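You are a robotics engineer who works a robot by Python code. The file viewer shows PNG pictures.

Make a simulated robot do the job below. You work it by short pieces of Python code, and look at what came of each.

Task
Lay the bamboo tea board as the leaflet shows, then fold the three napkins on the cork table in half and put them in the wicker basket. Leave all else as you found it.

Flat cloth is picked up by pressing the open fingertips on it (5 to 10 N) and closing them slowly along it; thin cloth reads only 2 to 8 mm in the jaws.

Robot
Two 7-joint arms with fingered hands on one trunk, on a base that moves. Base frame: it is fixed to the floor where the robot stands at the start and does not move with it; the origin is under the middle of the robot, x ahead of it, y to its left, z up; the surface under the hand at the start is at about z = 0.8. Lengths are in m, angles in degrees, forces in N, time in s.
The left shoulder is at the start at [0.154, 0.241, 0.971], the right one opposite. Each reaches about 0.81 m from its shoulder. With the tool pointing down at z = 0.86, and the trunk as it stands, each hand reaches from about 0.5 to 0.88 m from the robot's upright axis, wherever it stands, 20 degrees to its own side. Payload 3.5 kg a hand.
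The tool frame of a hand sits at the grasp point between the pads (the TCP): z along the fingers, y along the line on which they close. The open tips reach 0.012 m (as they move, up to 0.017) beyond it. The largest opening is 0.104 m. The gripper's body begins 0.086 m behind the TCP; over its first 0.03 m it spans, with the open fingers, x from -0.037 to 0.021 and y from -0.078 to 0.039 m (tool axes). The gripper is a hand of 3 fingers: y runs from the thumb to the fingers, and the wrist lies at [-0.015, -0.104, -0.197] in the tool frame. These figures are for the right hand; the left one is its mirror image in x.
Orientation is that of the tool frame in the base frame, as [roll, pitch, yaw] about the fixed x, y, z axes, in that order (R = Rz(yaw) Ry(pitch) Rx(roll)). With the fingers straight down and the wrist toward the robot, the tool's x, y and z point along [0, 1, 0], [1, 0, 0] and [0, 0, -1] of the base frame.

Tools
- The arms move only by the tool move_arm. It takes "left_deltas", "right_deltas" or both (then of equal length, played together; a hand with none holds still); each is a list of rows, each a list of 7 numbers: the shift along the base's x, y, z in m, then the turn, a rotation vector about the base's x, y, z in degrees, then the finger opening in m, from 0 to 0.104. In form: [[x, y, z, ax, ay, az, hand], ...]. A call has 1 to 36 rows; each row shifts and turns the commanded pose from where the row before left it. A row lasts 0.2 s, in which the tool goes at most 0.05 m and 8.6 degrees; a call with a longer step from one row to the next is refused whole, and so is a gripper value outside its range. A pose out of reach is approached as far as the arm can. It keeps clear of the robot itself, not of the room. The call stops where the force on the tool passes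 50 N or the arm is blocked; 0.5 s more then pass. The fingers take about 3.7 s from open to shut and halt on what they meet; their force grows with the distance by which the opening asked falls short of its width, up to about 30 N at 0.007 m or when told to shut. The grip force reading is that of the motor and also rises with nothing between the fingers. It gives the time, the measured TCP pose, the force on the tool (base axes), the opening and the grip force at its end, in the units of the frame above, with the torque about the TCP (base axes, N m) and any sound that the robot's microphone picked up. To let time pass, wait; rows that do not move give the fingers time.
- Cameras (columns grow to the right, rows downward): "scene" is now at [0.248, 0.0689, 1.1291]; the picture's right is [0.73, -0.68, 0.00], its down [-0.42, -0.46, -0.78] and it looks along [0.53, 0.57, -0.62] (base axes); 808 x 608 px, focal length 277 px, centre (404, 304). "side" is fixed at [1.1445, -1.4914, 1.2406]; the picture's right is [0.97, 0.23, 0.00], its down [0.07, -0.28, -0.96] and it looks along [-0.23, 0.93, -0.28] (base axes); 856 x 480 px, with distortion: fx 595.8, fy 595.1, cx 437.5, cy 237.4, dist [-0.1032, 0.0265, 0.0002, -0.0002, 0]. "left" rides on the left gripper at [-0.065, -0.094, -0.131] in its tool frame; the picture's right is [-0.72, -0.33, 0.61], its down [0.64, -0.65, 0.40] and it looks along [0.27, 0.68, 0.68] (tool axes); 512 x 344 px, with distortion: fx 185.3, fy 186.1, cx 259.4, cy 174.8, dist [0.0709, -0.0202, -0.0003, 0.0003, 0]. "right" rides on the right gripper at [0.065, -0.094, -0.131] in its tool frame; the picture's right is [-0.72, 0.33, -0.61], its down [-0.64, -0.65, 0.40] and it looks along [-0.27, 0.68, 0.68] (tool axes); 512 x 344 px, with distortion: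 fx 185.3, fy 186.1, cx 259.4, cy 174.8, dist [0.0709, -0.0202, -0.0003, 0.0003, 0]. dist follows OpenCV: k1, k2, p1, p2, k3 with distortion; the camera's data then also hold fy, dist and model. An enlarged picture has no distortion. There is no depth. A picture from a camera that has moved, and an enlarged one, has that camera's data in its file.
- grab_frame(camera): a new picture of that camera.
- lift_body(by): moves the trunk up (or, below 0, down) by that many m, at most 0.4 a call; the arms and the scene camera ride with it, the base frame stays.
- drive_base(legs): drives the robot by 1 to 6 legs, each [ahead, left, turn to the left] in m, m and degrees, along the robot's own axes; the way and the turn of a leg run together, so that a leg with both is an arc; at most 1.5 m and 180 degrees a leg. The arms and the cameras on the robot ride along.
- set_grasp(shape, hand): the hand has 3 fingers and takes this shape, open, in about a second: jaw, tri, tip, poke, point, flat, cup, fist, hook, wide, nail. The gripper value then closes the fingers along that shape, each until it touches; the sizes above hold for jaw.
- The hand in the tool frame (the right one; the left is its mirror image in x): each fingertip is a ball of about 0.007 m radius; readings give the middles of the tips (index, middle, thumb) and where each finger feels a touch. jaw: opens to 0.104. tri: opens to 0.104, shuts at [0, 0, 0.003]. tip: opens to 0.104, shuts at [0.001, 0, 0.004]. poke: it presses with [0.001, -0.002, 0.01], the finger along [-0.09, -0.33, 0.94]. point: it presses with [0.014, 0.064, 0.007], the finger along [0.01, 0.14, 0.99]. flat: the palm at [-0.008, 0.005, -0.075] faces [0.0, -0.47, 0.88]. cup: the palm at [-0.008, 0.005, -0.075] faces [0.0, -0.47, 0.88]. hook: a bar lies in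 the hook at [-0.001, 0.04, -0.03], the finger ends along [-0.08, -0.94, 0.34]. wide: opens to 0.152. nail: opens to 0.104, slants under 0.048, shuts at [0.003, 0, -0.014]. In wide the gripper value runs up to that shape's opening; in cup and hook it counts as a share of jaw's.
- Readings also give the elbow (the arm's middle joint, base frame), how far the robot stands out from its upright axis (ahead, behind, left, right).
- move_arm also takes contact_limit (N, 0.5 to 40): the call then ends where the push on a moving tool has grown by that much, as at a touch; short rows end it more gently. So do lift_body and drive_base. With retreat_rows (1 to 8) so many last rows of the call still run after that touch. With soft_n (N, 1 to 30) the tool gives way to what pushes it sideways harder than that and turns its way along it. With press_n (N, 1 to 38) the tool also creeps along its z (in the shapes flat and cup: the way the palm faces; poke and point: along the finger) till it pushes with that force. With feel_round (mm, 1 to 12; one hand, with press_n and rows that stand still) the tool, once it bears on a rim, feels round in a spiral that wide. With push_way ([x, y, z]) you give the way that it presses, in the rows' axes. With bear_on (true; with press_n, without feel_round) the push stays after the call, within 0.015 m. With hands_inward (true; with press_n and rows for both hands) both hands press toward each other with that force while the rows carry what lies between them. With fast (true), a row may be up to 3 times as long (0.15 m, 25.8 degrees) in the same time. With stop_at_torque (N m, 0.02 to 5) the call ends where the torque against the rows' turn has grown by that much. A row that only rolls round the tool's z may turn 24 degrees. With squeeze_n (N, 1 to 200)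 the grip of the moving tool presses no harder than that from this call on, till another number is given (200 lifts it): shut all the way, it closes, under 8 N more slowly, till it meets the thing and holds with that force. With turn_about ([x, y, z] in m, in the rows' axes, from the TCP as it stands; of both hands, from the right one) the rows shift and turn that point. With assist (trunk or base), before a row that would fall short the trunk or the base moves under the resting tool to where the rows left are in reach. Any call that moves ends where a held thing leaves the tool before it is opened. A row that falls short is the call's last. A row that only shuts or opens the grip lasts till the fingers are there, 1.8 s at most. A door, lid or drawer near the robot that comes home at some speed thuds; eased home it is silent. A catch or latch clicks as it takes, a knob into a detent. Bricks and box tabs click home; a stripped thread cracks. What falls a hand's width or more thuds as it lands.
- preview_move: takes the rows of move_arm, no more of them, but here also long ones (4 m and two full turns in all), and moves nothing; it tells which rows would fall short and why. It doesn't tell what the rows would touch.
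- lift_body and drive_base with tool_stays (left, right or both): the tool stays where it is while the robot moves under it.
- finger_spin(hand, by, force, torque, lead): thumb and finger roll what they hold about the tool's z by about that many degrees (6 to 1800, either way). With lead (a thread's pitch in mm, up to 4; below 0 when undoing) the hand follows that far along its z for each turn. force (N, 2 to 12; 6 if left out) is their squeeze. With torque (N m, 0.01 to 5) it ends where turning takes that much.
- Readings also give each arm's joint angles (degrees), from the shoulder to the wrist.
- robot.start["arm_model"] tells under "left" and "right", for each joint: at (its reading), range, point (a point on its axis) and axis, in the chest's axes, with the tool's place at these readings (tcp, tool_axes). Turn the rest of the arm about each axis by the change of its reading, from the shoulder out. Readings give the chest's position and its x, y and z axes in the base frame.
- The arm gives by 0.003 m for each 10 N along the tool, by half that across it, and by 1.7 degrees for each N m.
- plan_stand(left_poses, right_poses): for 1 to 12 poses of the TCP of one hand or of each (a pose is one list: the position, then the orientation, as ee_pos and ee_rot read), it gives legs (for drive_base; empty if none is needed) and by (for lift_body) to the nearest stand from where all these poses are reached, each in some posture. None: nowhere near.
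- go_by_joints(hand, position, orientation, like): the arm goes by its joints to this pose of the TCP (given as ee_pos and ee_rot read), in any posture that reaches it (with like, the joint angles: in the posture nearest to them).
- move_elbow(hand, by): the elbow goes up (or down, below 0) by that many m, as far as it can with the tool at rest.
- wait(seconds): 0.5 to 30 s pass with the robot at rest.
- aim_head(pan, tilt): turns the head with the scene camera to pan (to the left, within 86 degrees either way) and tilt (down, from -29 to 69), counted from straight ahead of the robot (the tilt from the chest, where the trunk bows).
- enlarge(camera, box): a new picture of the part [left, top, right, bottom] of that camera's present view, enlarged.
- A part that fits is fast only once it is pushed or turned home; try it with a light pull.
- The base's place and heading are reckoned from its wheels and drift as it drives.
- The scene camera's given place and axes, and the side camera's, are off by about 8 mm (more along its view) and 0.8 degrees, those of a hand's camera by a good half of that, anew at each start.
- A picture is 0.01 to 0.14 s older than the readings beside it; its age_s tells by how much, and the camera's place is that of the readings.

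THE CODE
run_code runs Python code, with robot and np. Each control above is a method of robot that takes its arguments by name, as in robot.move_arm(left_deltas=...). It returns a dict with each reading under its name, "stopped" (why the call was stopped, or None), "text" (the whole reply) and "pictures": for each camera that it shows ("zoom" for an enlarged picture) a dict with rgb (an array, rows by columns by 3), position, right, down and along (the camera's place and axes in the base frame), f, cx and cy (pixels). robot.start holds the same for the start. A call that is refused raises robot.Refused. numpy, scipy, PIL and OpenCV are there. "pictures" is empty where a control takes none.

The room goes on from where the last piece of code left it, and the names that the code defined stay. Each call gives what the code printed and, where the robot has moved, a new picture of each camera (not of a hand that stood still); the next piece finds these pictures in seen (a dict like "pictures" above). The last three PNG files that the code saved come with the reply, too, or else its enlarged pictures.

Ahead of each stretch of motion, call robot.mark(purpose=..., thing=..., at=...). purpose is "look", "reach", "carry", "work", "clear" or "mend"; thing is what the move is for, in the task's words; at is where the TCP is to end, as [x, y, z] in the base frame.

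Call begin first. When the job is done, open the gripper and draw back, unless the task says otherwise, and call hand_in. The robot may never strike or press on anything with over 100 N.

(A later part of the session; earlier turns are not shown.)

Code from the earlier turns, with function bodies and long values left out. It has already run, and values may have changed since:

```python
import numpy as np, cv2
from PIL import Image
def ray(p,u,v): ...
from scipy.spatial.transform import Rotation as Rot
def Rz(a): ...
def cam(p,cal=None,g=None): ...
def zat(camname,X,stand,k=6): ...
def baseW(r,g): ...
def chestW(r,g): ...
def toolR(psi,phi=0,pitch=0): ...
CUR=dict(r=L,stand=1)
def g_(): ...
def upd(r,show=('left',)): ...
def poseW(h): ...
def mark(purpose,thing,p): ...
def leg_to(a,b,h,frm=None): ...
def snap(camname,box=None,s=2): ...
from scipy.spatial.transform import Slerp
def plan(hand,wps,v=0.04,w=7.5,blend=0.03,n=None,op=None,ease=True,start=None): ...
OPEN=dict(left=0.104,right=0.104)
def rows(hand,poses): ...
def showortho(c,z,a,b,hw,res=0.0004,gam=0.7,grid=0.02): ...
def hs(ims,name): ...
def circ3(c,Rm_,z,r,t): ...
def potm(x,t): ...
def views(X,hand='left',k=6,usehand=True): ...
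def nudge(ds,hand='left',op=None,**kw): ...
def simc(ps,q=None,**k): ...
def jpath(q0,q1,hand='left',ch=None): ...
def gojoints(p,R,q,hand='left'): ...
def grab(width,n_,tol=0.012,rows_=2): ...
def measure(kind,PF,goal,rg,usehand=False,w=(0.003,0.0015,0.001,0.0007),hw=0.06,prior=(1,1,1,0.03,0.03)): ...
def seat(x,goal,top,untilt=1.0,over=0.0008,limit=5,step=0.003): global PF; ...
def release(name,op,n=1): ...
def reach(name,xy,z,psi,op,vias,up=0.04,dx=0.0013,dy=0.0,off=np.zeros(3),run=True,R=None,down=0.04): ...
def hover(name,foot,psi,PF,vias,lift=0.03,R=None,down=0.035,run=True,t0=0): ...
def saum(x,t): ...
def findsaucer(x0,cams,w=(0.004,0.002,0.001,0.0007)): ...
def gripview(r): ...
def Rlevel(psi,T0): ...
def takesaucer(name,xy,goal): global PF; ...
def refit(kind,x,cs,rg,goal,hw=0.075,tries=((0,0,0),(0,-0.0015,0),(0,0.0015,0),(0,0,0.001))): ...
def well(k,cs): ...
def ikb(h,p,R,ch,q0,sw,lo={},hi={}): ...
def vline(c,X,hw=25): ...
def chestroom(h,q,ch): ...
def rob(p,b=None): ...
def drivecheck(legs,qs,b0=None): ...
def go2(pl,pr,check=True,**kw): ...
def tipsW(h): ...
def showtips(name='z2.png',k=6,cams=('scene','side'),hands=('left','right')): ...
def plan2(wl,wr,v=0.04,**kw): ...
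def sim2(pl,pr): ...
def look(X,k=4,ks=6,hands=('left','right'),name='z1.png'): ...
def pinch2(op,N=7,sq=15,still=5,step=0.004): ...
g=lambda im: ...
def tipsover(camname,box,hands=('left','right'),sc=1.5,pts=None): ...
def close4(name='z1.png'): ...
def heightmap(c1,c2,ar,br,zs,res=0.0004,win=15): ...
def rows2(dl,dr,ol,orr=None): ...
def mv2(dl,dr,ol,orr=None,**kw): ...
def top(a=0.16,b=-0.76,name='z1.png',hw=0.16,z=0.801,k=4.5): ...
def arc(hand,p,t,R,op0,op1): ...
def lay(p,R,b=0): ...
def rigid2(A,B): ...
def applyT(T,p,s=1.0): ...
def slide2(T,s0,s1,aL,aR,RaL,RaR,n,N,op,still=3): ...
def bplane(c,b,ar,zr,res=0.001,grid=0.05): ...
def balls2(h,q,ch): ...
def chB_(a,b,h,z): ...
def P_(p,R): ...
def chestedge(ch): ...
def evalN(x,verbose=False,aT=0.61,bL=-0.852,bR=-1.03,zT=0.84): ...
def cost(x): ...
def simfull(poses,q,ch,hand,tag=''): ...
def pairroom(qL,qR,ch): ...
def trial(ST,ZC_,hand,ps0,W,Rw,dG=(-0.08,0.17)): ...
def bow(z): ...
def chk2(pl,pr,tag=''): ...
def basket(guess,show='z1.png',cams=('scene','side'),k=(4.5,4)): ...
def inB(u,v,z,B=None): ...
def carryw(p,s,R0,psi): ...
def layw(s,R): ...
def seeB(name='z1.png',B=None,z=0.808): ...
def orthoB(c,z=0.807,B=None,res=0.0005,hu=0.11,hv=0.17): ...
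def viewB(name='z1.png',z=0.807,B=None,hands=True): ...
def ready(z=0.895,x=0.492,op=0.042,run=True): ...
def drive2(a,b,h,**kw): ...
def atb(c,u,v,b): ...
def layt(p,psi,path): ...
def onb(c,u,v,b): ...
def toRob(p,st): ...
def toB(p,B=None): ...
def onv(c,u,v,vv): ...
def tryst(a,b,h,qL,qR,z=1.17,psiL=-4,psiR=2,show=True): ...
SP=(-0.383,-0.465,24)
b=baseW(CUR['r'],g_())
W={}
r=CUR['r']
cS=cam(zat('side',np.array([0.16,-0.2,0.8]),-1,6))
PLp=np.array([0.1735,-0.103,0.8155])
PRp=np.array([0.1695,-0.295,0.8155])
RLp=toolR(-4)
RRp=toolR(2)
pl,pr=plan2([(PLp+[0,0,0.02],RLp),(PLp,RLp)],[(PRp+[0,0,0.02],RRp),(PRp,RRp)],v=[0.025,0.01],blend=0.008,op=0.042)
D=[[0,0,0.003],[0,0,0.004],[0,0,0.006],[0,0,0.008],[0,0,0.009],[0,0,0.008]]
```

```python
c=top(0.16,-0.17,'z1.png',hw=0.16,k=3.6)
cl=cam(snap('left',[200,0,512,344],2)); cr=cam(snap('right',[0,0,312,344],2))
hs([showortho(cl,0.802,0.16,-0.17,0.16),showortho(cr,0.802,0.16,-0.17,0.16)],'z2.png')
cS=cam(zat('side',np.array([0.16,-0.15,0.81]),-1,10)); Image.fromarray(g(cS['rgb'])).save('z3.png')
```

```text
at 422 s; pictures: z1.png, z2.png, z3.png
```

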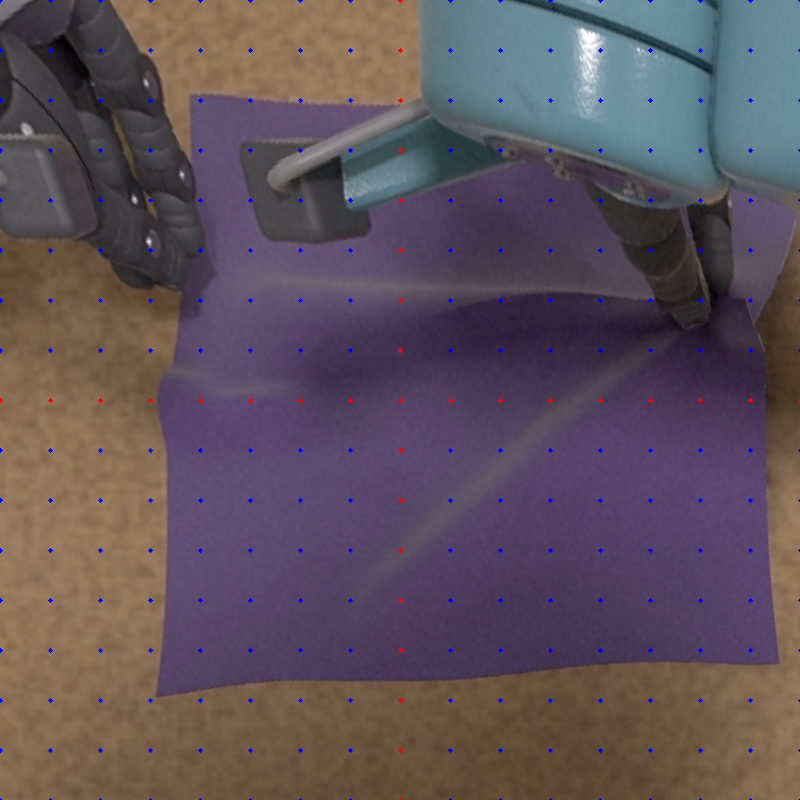

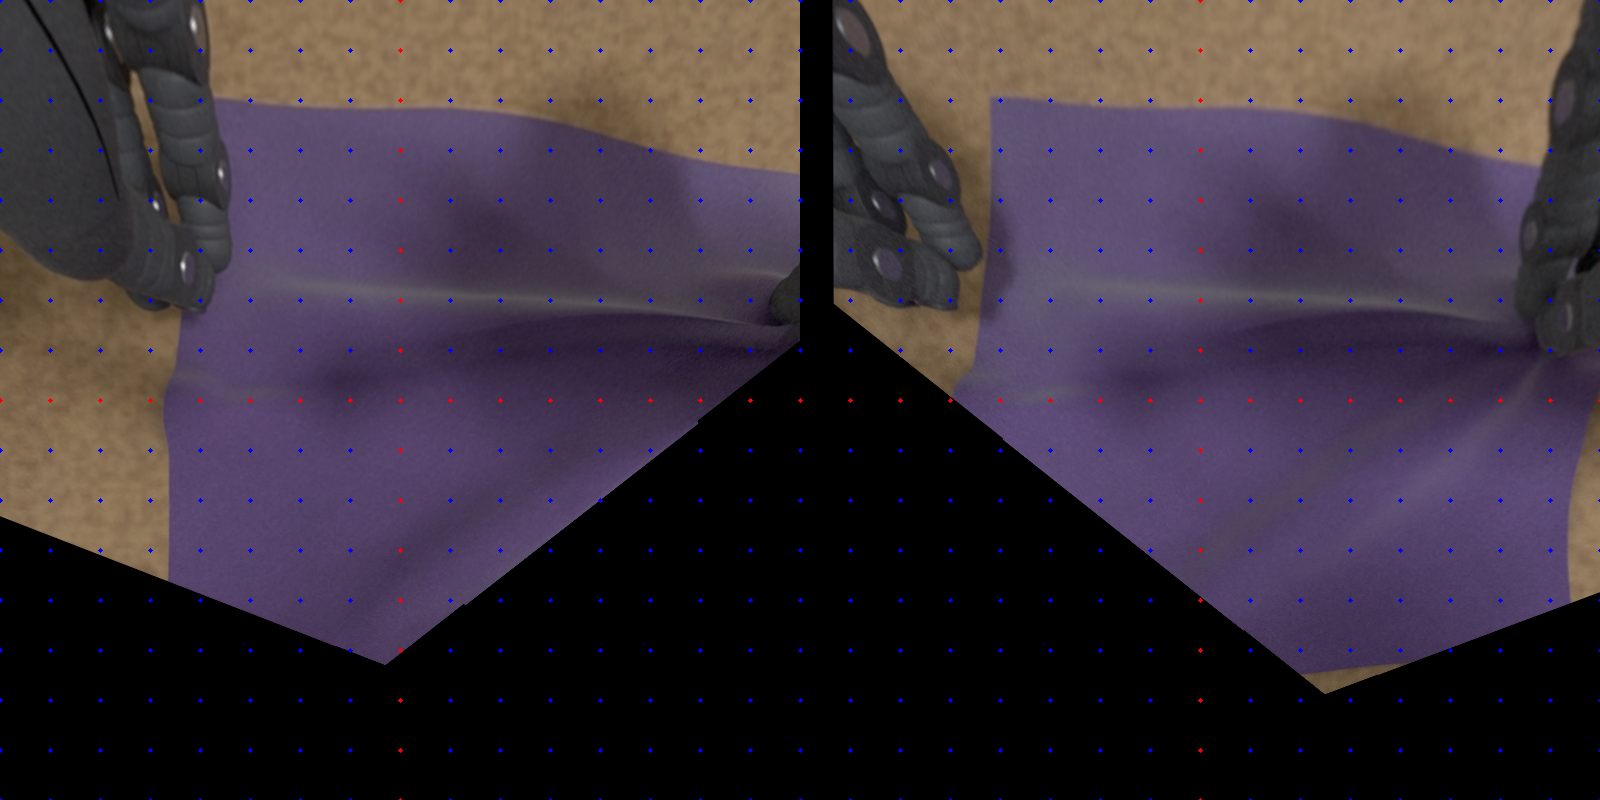

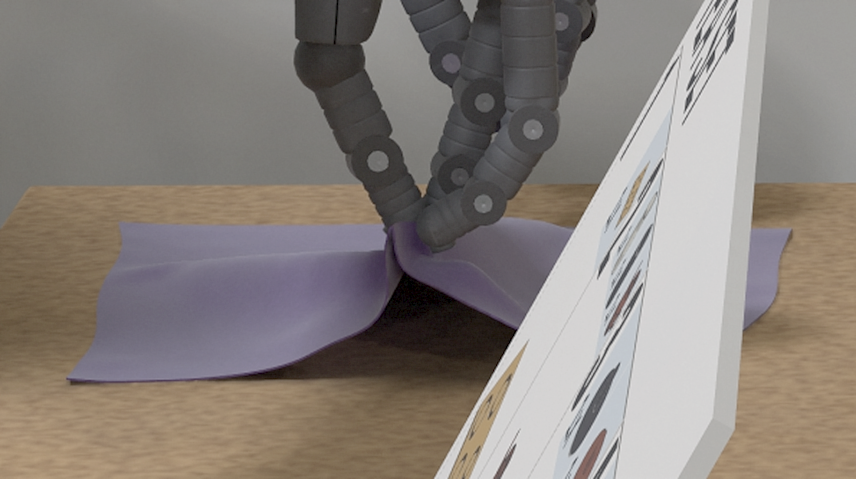

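```python
PL2=np.array([0.171,-0.110,0.8155])
pl=plan('left',[(PL2+[0,0,0.02],RLp,0.03),(PL2,RLp,0.042)],v=[0.004,0.006],blend=0.003,op=0.042); print(len(pl))
mark('mend','purple napkin',PL2)
upd(robot.move_arm(left_deltas=rows('left',pl)),('left',)); OPEN['left']=0.042
close4('z2.png')
r=robot.move_arm(left_deltas=[[0,0,0,0,0,0,0.042]]*4+[[0,0,0,0,0,0,0.0]]*3,press_n=8,squeeze_n=12); OPEN['left']=0.0; upd(r,('left','right'))
close4('z3.png')
```

```text
9
t=424.6 stopped=None base=[-0.387 -0.462 24.063] chestz=1.1699
 left: p=[ 0.1713 -0.1101  0.8155] psi=-4.1 z=[ 0.005 -0.002 -1.   ] F=[-0.2 -0.4 -0.5] M=[0.04, -0.07, 0.02] open=0.0395 grip=0.1
   q=[73.1, 20.9, -73.8, 65.6, 54.5, -49.5, 18.3] elb=[-0.204 -0.027  1.046] sw=-18 tips=[[-0.0053, 0.0276, 0.0039], [0.0112, 0.029, 0.0049], [-0.0002, -0.0291, 0.0034]]
  left joints allow a turn about the tool's z of: [40.0, -70.0]
t=429.8 stopped=None base=[-0.387 -0.462 24.063] chestz=1.17
 left: p=[ 0.1721 -0.111   0.8112] psi=-4.1 z=[ 0.005 -0.002 -1.   ] F=[-2.4 -0.2  8.2] M=[-0.01, -0.27, 0.01] open=0.0064 grip=12.3
   q=[72.6, 20.3, -73.6, 64.5, 54.3, -49.0, 17.8] elb=[-0.203 -0.029  1.044] sw=-19 tips=[[-0.0056, 0.0182, 0.0032], [0.0107, 0.014, 0.0033], [-0.0012, 0.0027, 0.0024]]
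 right: p=[ 0.1702 -0.2926  0.8495] psi=2.0 z=[ 0.012  0.004 -1.   ] F=[-0.2  1.3  0.1] M=[-0.02, -0.02, -0.01] open=0.0 grip=12.0
   q=[61.4, 12.2, -61.8, 88.7, 13.6, -97.6, 76.8] elb=[ 0.023 -0.584  0.994] sw=-142 tips=[[0.0073, 0.0006, 0.0028], [-0.0102, 0.0018, 0.0016], [0.0004, -0.0089, 0.0019]]
  left joints allow a turn about the tool's z of: [40.0, -60.0]
at 430 s; pictures: scene, left, side, z2.png, z3.png
```

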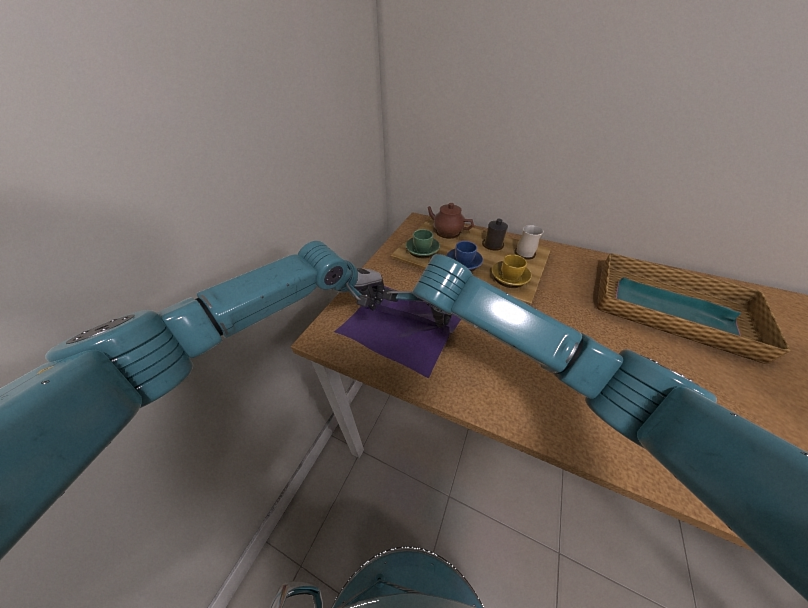

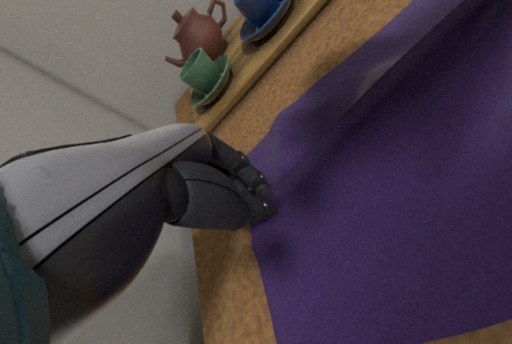

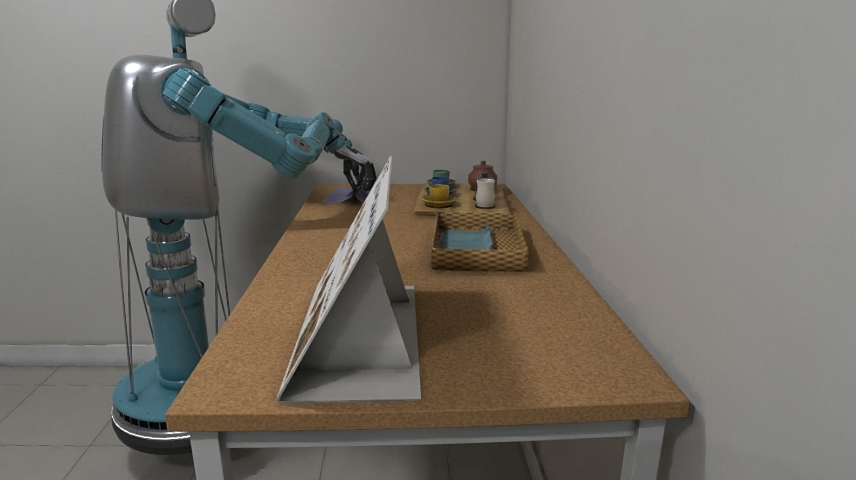

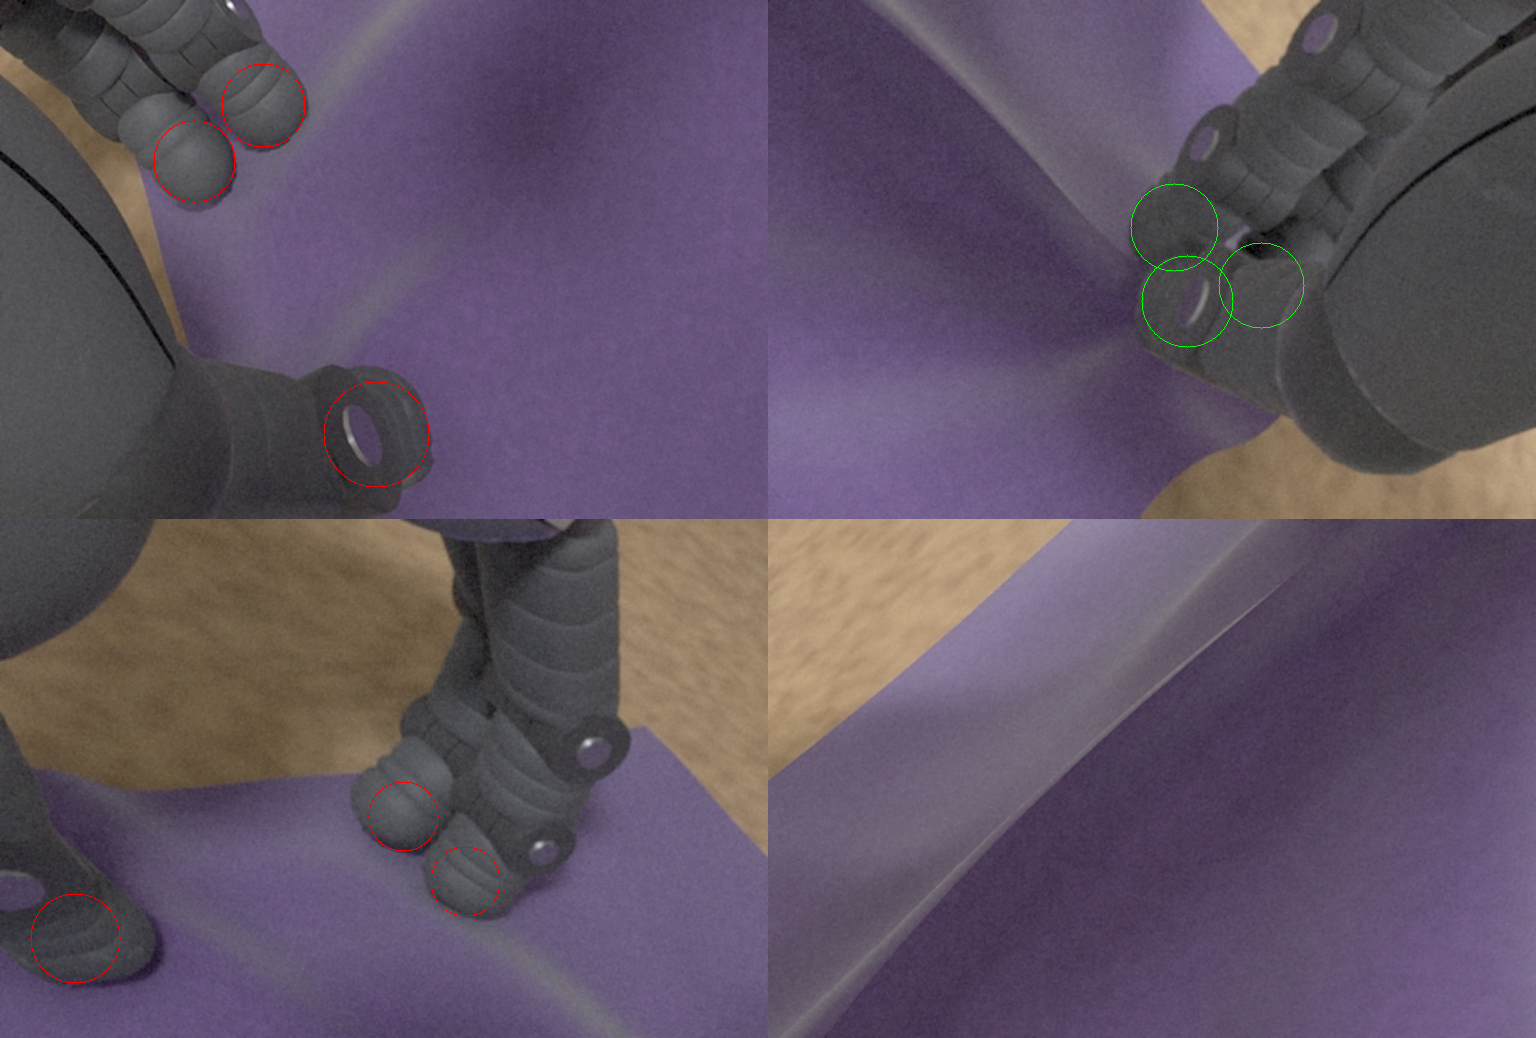

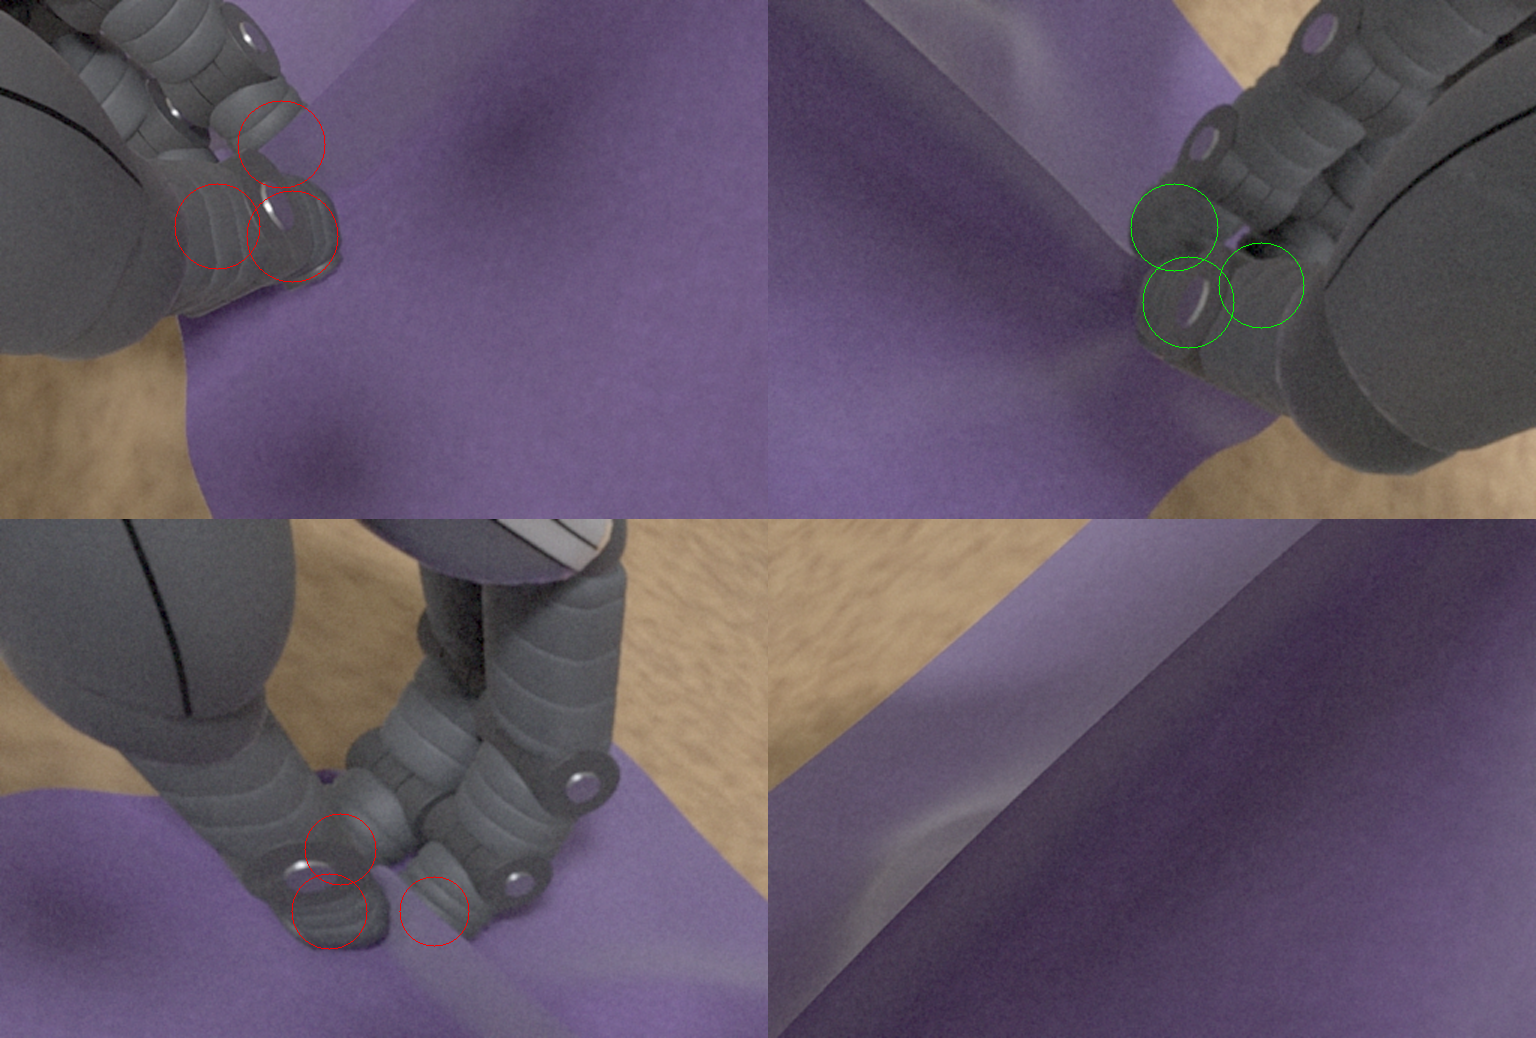

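```python
mark('work','purple napkin',[0.168,-0.111,0.85])
nudge([[0,0,0.003],[0,0,0.005],[-0.001,0,0.007],[-0.002,0,0.009],[-0.002,0,0.009],[-0.002,0,0.008]],'left',0.0)
cs=look(np.array([0.16,-0.2,0.82]),k=3.6)
print(np.round(tipsW('left'),4),np.round(tipsW('right'),4))
```

```text
t=432.1 stopped=None base=[-0.387 -0.462 24.063] chestz=1.1699
 left: p=[ 0.1638 -0.1096  0.8464] psi=-4.1 z=[-0.002 -0.003 -1.   ] F=[-0.5 -0.8 -0.6] M=[0.05, -0.09, 0.03] open=0.0062 grip=12.2
   q=[74.8, 23.4, -72.1, 71.3, 55.0, -54.5, 19.9] elb=[-0.209 -0.015  1.056] sw=-19 tips=[[-0.0056, 0.0182, 0.0032], [0.0107, 0.014, 0.0033], [-0.0012, 0.0044, 0.0026]]
  left joints allow a turn about the tool's z of: [50.0, -90.0]
[[ 0.1816 -0.1166  0.8432]
 [ 0.1785 -0.1     0.843 ]
 [ 0.1681 -0.1112  0.8438]] [[ 0.171  -0.2853  0.8466]
 [ 0.1728 -0.3028  0.8478]
 [ 0.1617 -0.2926  0.8474]]
at 433 s; pictures: scene, left, side, z1.png, z2.png
```

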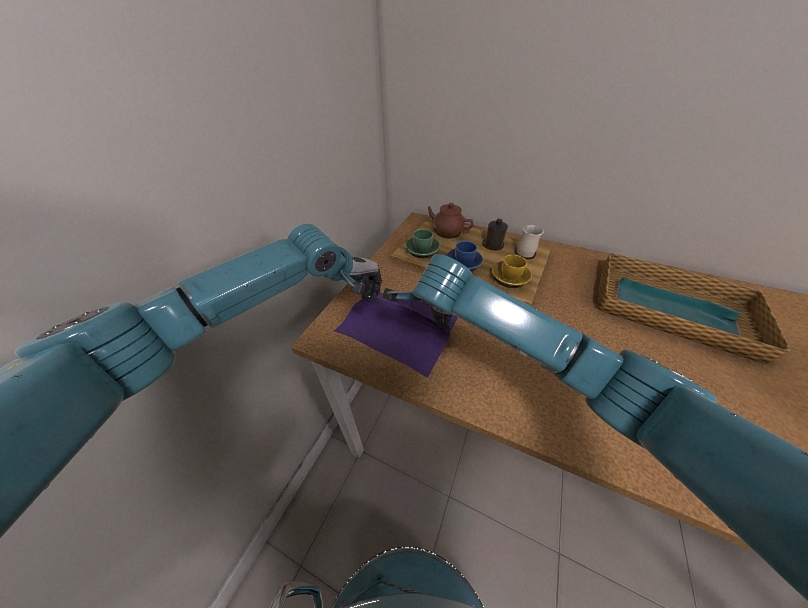

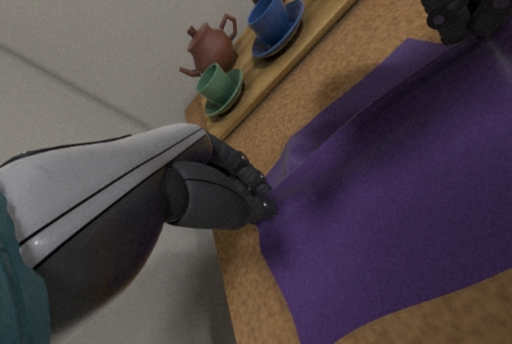

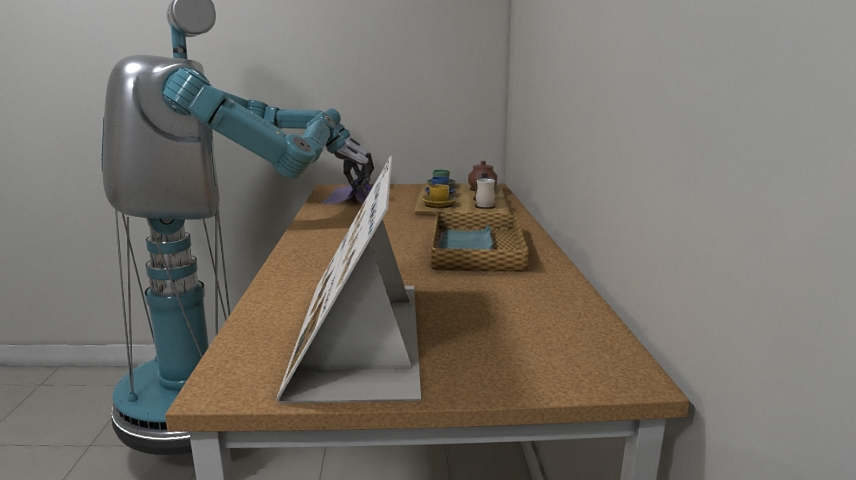

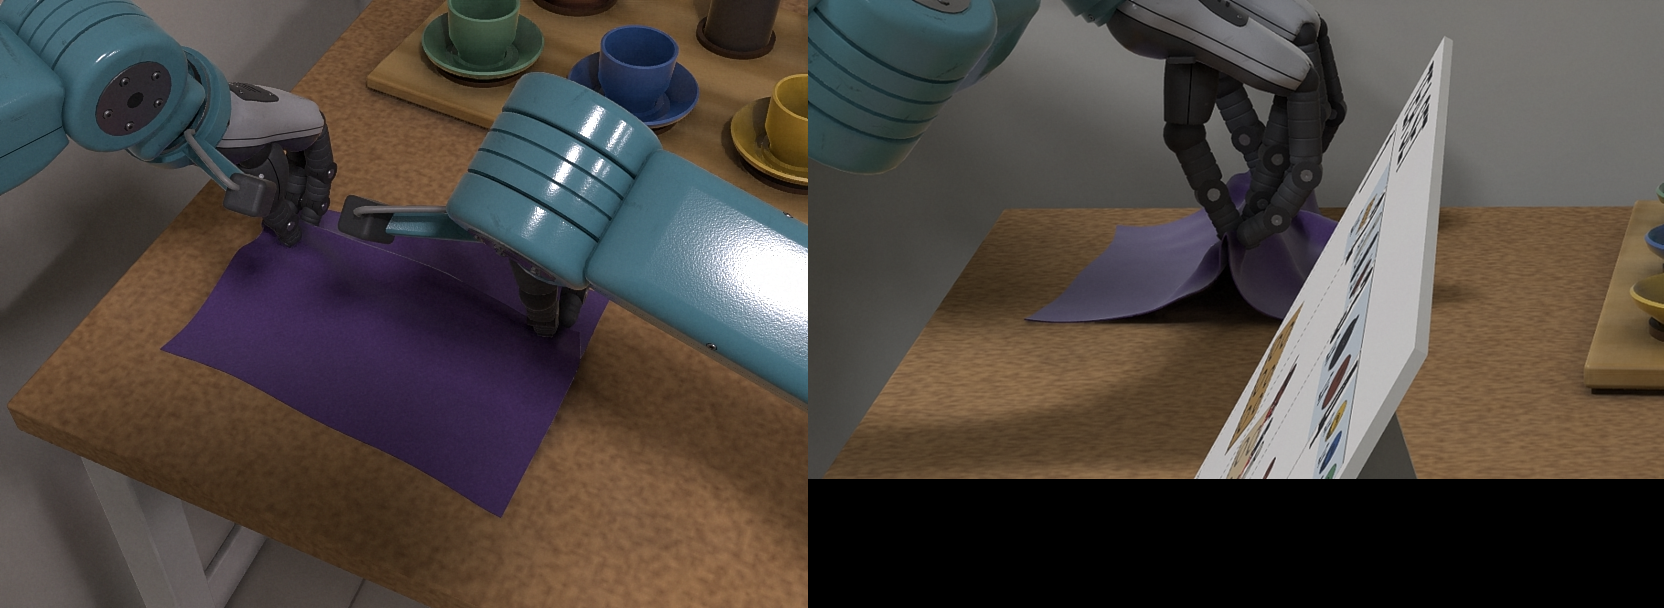

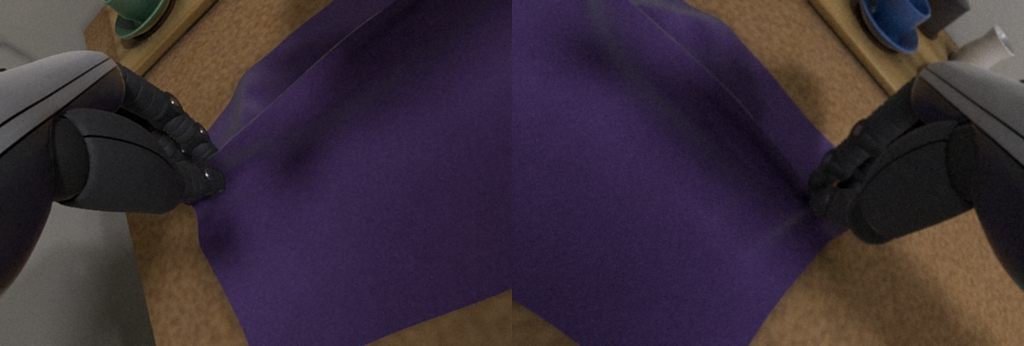

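```python
OFF={'left':np.array([0,0.010,0]),'right':np.array([0,-0.004,0])}
SPP=0.0912
def pairW(c,yaw,pitch,dzl=0.0):
    out={}
    for h,s in (('left',1),('right',-1)):
        R=toolR(yaw-3*s,0,pitch); P=np.array(c,float)+Rz(np.radians(yaw))@[0,s*SPP,0]+[0,0,dzl if s>0 else 0]; out[h]=(P-R@OFF[h],R)
    return out
def pairplan(wps,**kw):
    Ws=[pairW(*w) for w in wps]; return plan2([w['left'] for w in Ws],[w['right'] for w in Ws],**kw)
r=CUR['r']; ch=chestW(r,g_())
for yaw,c0 in ((0,(0.12,-0.27)),(12,(0.115,-0.28)),(24,(0.115,-0.30)),(12,(0.115,-0.31))):
    d=Rz(np.radians(yaw))@[1,0,0]; c0=np.r_[c0,0.0]
    wps=[((0.165,-0.21,0.90),-2,5),(c0+[0,0,0.945],yaw,12)]
    pl,pr=pairplan(wps,v=0.02,blend=0.015,op=0.0); print(yaw,c0); chk2(pl,pr,'lift')
    wps+=[(c0+d*x+[0,0,z],yaw,pt) for x,z,pt in ((0.07,0.905,9),(0.125,0.85,5),(0.15,0.823,3))]
    pl,pr=pairplan(wps,v=0.02,blend=0.015,op=0.0); chk2(pl,pr,'lay'); print(np.round(pl[-1][0],3),np.round(pr[-1][0],3))
```

```text
0 [ 0.12 -0.27  0.  ]
lift left q [ 74.  33. -68. 108.  38. -66.  45.] sw -21 err 0.0 leaf 0.832 chest 0.063 max b 0.081 elb z 1.057 q4 [ 72. 108.] q6 66
lift right q [  74.   27.  -74.  121.   21. -115.   92.] sw -159 err 0.0 leaf 0.388 chest 0.035 max b -0.21 elb z 0.994 q4 [ 89. 121.] q6 115
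  rows 10 between the arms 0.021
lay left q [ 80. -10. -67.  18.  59. -39.  -0.] sw -29 err 0.0 leaf 0.794 chest -0.001 max b 0.08 elb z 1.057 q4 [ 18. 106.] q6 65
lay right q [ 67.  25. -69.  78.  23. -77.  73.] sw -157 err 0.0 leaf 0.373 chest 0.035 max b -0.21 elb z 0.995 q4 [ 78. 120.] q6 115
  rows 19 between the arms 0.021
[ 0.26  -0.178  0.822] [ 0.274 -0.361  0.823]
12 [ 0.115 -0.28   0.   ]
lift left q [ 72.  30. -70. 115.  28. -81.  61.] sw -23 err 0.0 leaf 0.798 chest 0.063 max b 0.075 elb z 1.05 q4 [ 72. 115.] q6 81
lift right q [  62.   30.  -59.  125.   16. -105.   71.] sw -148 err 0.0 leaf 0.358 chest 0.035 max b -0.21 elb z 0.994 q4 [ 89. 125.] q6 107
  rows 11 between the arms 0.016
lay left q [ 75.   3. -72.  48.  39. -51.  35.] sw -25 err 0.0 leaf 0.789 chest 0.021 max b 0.075 elb z 1.045 q4 [ 48. 113.] q6 80
lay right q [ 64.  21. -60.  73.  22. -70.  56.] sw -148 err 0.0 leaf 0.357 chest 0.035 max b -0.21 elb z 0.994 q4 [ 73. 123.] q6 107
  rows 21 between the arms 0.02
[ 0.233 -0.161  0.822] [ 0.285 -0.337  0.823]
24 [ 0.115 -0.3    0.   ]
lift left q [ 72.  21. -72. 118.  20. -98.  74.] sw -25 err 0.0 leaf 0.752 chest 0.057 max b 0.07 elb z 1.04 q4 [ 72. 118.] q6 98
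lift right q [ 60.  39. -56. 125.  24. -90.  61.] sw -152 err 0.0 leaf 0.32 chest 0.035 max b -0.21 elb z 0.994 q4 [ 89. 125.] q6 105
  rows 12 between the arms 0.007
lay left q [ 72.   7. -72.  61.  28. -62.  55.] sw -25 err 0.0 leaf 0.753 chest 0.028 max b 0.07 elb z 1.036 q4 [ 61. 116.] q6 97
lay right q [ 66.  21. -60.  68.  30. -61.  42.] sw -149 err 0.0 leaf 0.323 chest 0.035 max b -0.21 elb z 0.994 q4 [ 68. 123.] q6 105
  rows 22 between the arms 0.018
[ 0.206 -0.159  0.822] [ 0.293 -0.32   0.823]
12 [ 0.115 -0.31   0.   ]
lift left q [ 72.  25. -71. 115.  26. -85.  64.] sw -24 err 0.0 leaf 0.77 chest 0.063 max b 0.07 elb z 1.047 q4 [ 72. 115.] q6 85
lift right q [  60.   36.  -57.  129.   17. -104.   71.] sw -150 err 0.0 leaf 0.332 chest 0.035 max b -0.21 elb z 0.994 q4 [ 89. 129.] q6 107
  rows 12 between the arms 0.016
lay left q [ 74.   1. -73.  49.  36. -52.  39.] sw -25 err 0.0 leaf 0.76 chest 0.016 max b 0.07 elb z 1.043 q4 [ 49. 113.] q6 84
lay right q [ 62.  26. -58.  79.  23. -70.  55.] sw -150 err 0.0 leaf 0.332 chest 0.035 max b -0.21 elb z 0.994 q4 [ 79. 128.] q6 107
  rows 22 between the arms 0.02
[ 0.233 -0.191  0.822] [ 0.285 -0.367  0.823]
at 433 s; pictures: none, as the robot has not moved
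```

```python
YP=18; c0=np.array([0.115,-0.315,0.0]); dP=Rz(np.radians(YP))@[1,0,0]
wps=[((0.166,-0.222,0.895),-1,5),((0.145,-0.262,0.938),8,9),(c0+[0,0,0.948],YP,12)]
pl,pr=pairplan(wps,v=0.018,blend=0.012,op=0.0); chk2(pl,pr,'lift')
print([round(float(np.linalg.norm(a[0]+a[1]@OFF['left']-b_[0]-b_[1]@OFF['right'])),4) for a,b_ in zip(pl,pr)])
mark('work','purple napkin',c0+[0,0,0.948])
go2(pl,pr)
cs=look(c0+[0,0,0.88],k=3,ks=6)
```

```text
lift left q [ 73.  22. -72. 117.  23. -93.  70.] sw -24 err 0.0 leaf 0.752 chest 0.058 max b 0.067 elb z 1.046 q4 [ 72. 117.] q6 93
lift right q [ 59.  40. -55. 129.  21. -97.  66.] sw -151 err 0.0 leaf 0.318 chest 0.035 max b -0.211 elb z 0.994 q4 [ 89. 129.] q6 105
  rows 13 between the arms 0.014
[0.1821, 0.1807, 0.1798, 0.1783, 0.1765, 0.1764, 0.1766, 0.1767, 0.1773, 0.1793, 0.1815, 0.1824, 0.1824]
t=435.6 stopped=None base=[-0.387 -0.462 24.063] chestz=1.1702
 left: p=[ 0.0773 -0.2304  0.9457] psi=14.9 z=[ 0.2    0.057 -0.978] F=[-0.3 -0.1 -0.6] M=[-0.04, -0.11, -0.04] open=0.0062 grip=12.2
   q=[73.7, 22.0, -73.4, 116.6, 23.3, -92.6, 71.1] elb=[-0.206 -0.021  1.05 ] sw=-23 tips=[[-0.0056, 0.0182, 0.0032], [0.0107, 0.014, 0.0033], [-0.0012, 0.0044, 0.0026]]
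 right: p=[ 0.1467 -0.401   0.9488] psi=21.0 z=[ 0.191  0.073 -0.979] F=[-0.5  1.3 -0.4] M=[-0.06, -0.06, -0.1] open=0.0 grip=11.5
   q=[58.9, 39.7, -54.9, 129.1, 21.6, -97.3, 65.5] elb=[ 0.037 -0.727  1.02 ] sw=-151 tips=[[0.0073, 0.0006, 0.0028], [-0.0102, 0.0018, 0.0016], [-0.0007, -0.0088, 0.0024]]
  left joints allow a turn about the tool's z of: [230.0, -30.0] | right joints allow a turn about the tool's z of: [20.0, -240.0]
at 436 s; pictures: scene, right, left, side, z1.png, z2.png
```

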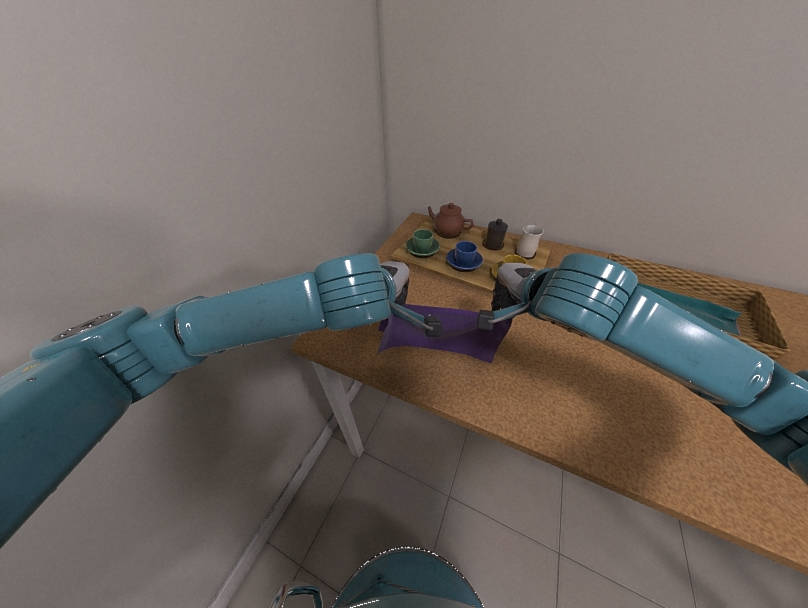

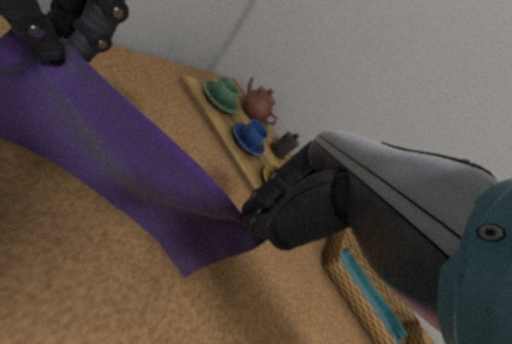

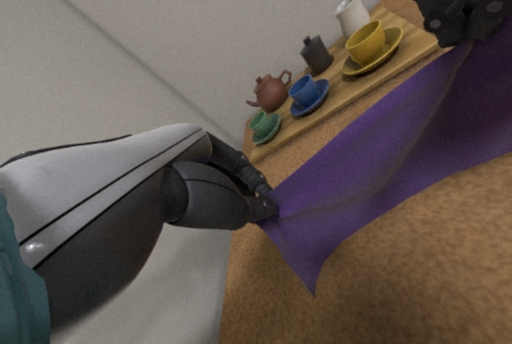

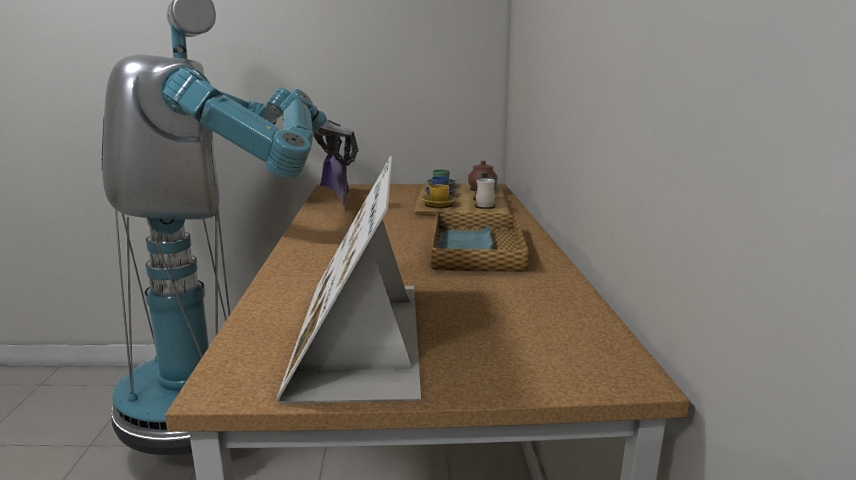

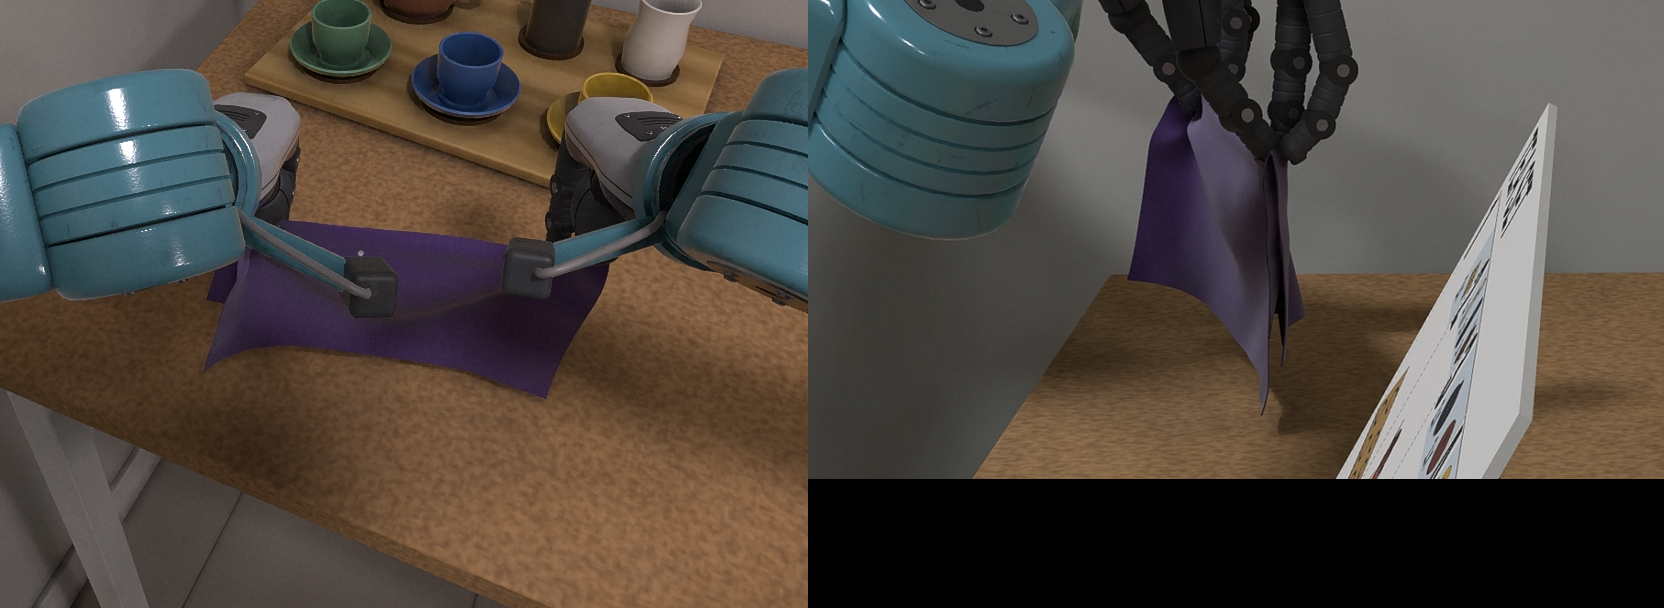

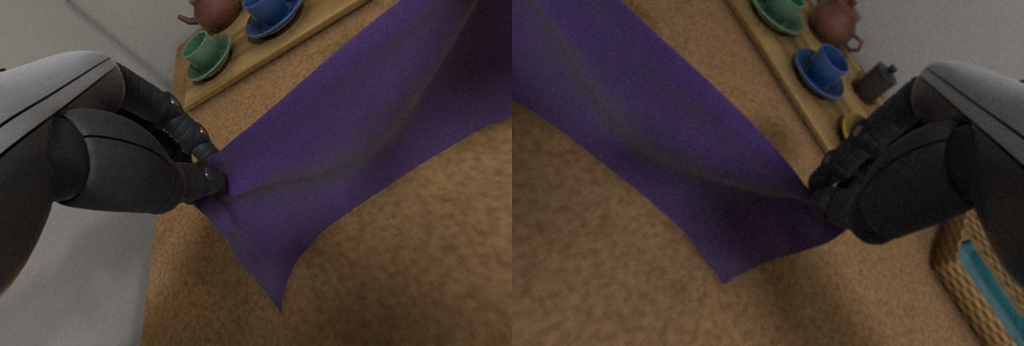

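```python
cA,cS=cs
def tri2(c1,p1,c2,p2):
    o1,d1=ray(c1,*p1); o2,d2=ray(c2,*p2); A=np.stack([d1,-d2],1); t=np.linalg.lstsq(A,o2-o1,rcond=None)[0]; X1=o1+d1*t[0]; X2=o2+d2*t[1]; return (X1+X2)/2,np.linalg.norm(X1-X2)
def toP(X): return np.r_[Rz(np.radians(-YP))[:2,:2]@(X[:2]-c0[:2]),X[2]]
for nm,a,b in (('near R',(547,398),(455,415)),('near L',(205,371),(320,279))):
    X,e=tri2(cA,a,cS,b); print(nm,np.round(toP(X),4),round(e,4))
def onP(c,u,v,vv):
    o,d=ray(c,u,v); n=np.r_[Rz(np.radians(YP))[:2,1],0]; return toP(o+d*((c0+n*vv-o)@n)/(d@n))
print('far R',np.round(onP(cS,477,367,-0.122),4),'far edge bulge',np.round(onP(cS,497,318,-0.05),4))
print('far L',[np.round(onP(cA,207,299,v),4) for v in (0.12,0.125,0.13)])
a=zat('scene',c0+[0,0,0.87],CUR['stand'],5); b=zat('side',c0+[0,0,0.87],-1,10); hs([g(a['rgb']),g(b['rgb'])],'z1.png')
```

```text
near R [-0.0157 -0.1052  0.8115] 0.0004
near L [-0.0376  0.131   0.8382] 0.0004
far R [-0.0071 -0.122   0.8395] far edge bulge [ 0.0205 -0.05    0.8481]
far L [array([-0.052 ,  0.12  ,  0.9343]), array([-0.0336,  0.125 ,  0.9113]), array([-0.0152,  0.13  ,  0.8883])]
at 436 s; pictures: z1.png
```

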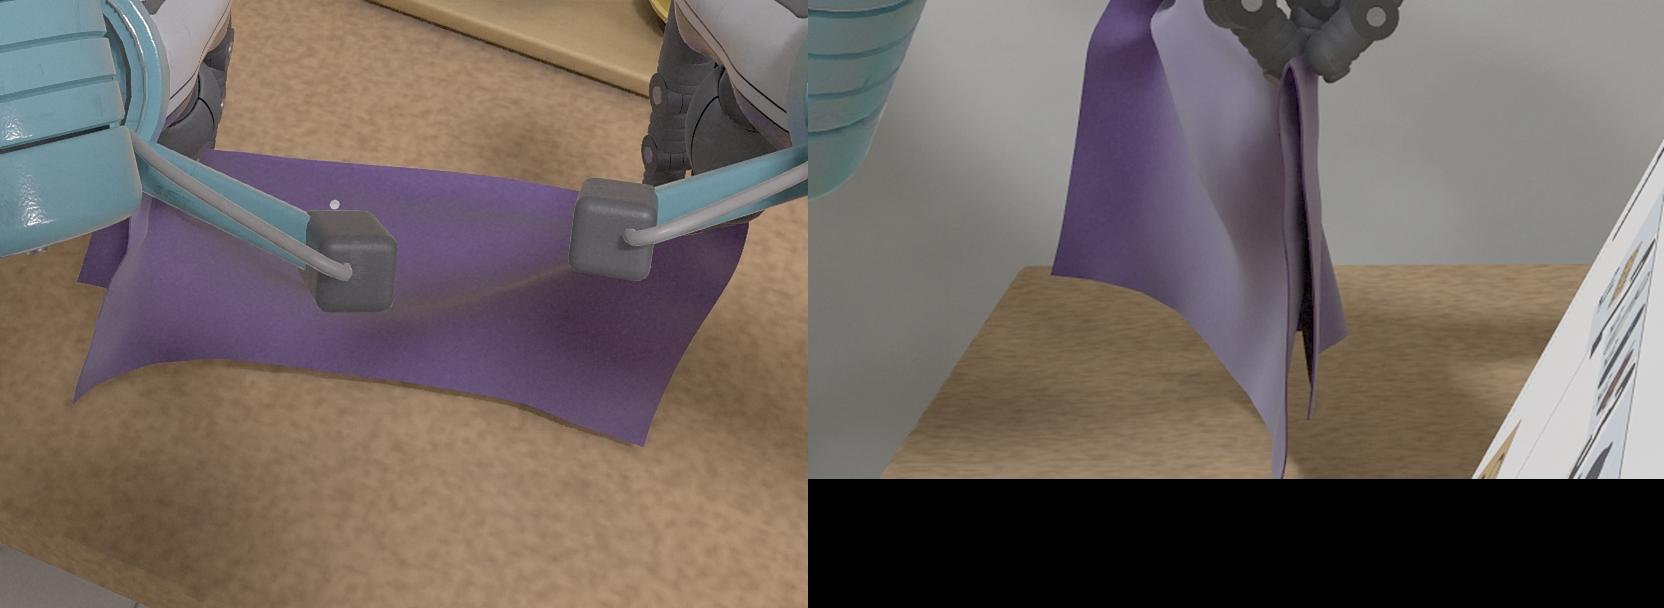

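```python
wps=[(c0+dP*x+[0,0,z],YP,pt) for x,z,pt in ((0.012,0.936,12),(0.100,0.890,9),(0.142,0.850,5),(0.164,0.824,3))]
pl,pr=pairplan(wps,v=0.014,blend=0.008,op=0.0); chk2(pl,pr,'lay'); print(np.round(pl[-1][0],3),np.round(pr[-1][0],3))
mark('work','purple napkin',wps[-1][0])
go2(pl,pr)
XP=c0+dP*0.11+[0,0,0.81]
cs=look(XP,k=4,ks=7)
c=top(XP[0],XP[1],'z3.png',hw=0.18,k=3.6)
```

```text
lay left q [ 75.   1. -74.  48.  34. -55.  46.] sw -24 err 0.0 leaf 0.75 chest 0.016 max b 0.04 elb z 1.046 q4 [ 48. 116.] q6 92
lay right q [ 64.  23. -58.  71.  27. -63.  46.] sw -149 err 0.0 leaf 0.318 chest 0.06 max b -0.303 elb z 1.015 q4 [ 71. 128.] q6 96
  rows 17 between the arms 0.021
[ 0.233 -0.18   0.823] [ 0.303 -0.35   0.824]
t=439.4 stopped=None base=[-0.387 -0.462 24.063] chestz=1.1703
 left: p=[ 0.2328 -0.1805  0.8235] psi=15.0 z=[ 0.059  0.01  -0.998] F=[-0.4 -0.9 -0.2] M=[0.08, -0.05, 0.05] open=0.0062 grip=12.0
   q=[74.5, 0.9, -72.9, 49.1, 33.0, -54.6, 46.5] elb=[-0.15  -0.117  1.049] sw=-25 tips=[[-0.0056, 0.0182, 0.0032], [0.0107, 0.014, 0.0033], [-0.0012, 0.0044, 0.0026]]
 right: p=[ 0.3029 -0.3496  0.824 ] psi=20.9 z=[ 0.053  0.018 -0.998] F=[-0.4  0.1  0.6] M=[0.02, 0.01, 0.01] open=0.0 grip=12.2
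   q=[64.0, 23.2, -57.4, 70.7, 26.6, -63.6, 46.0] elb=[ 0.045 -0.637  1.015] sw=-148 tips=[[0.0073, 0.0006, 0.0028], [-0.0102, 0.0018, 0.0016], [-0.0007, -0.0088, 0.0024]]
  left joints allow a turn about the tool's z of: [40.0, -30.0] | right joints allow a turn about the tool's z of: [60.0, -70.0]
at 439 s; pictures: scene, right, left, side, z1.png, z2.png, z3.png
```

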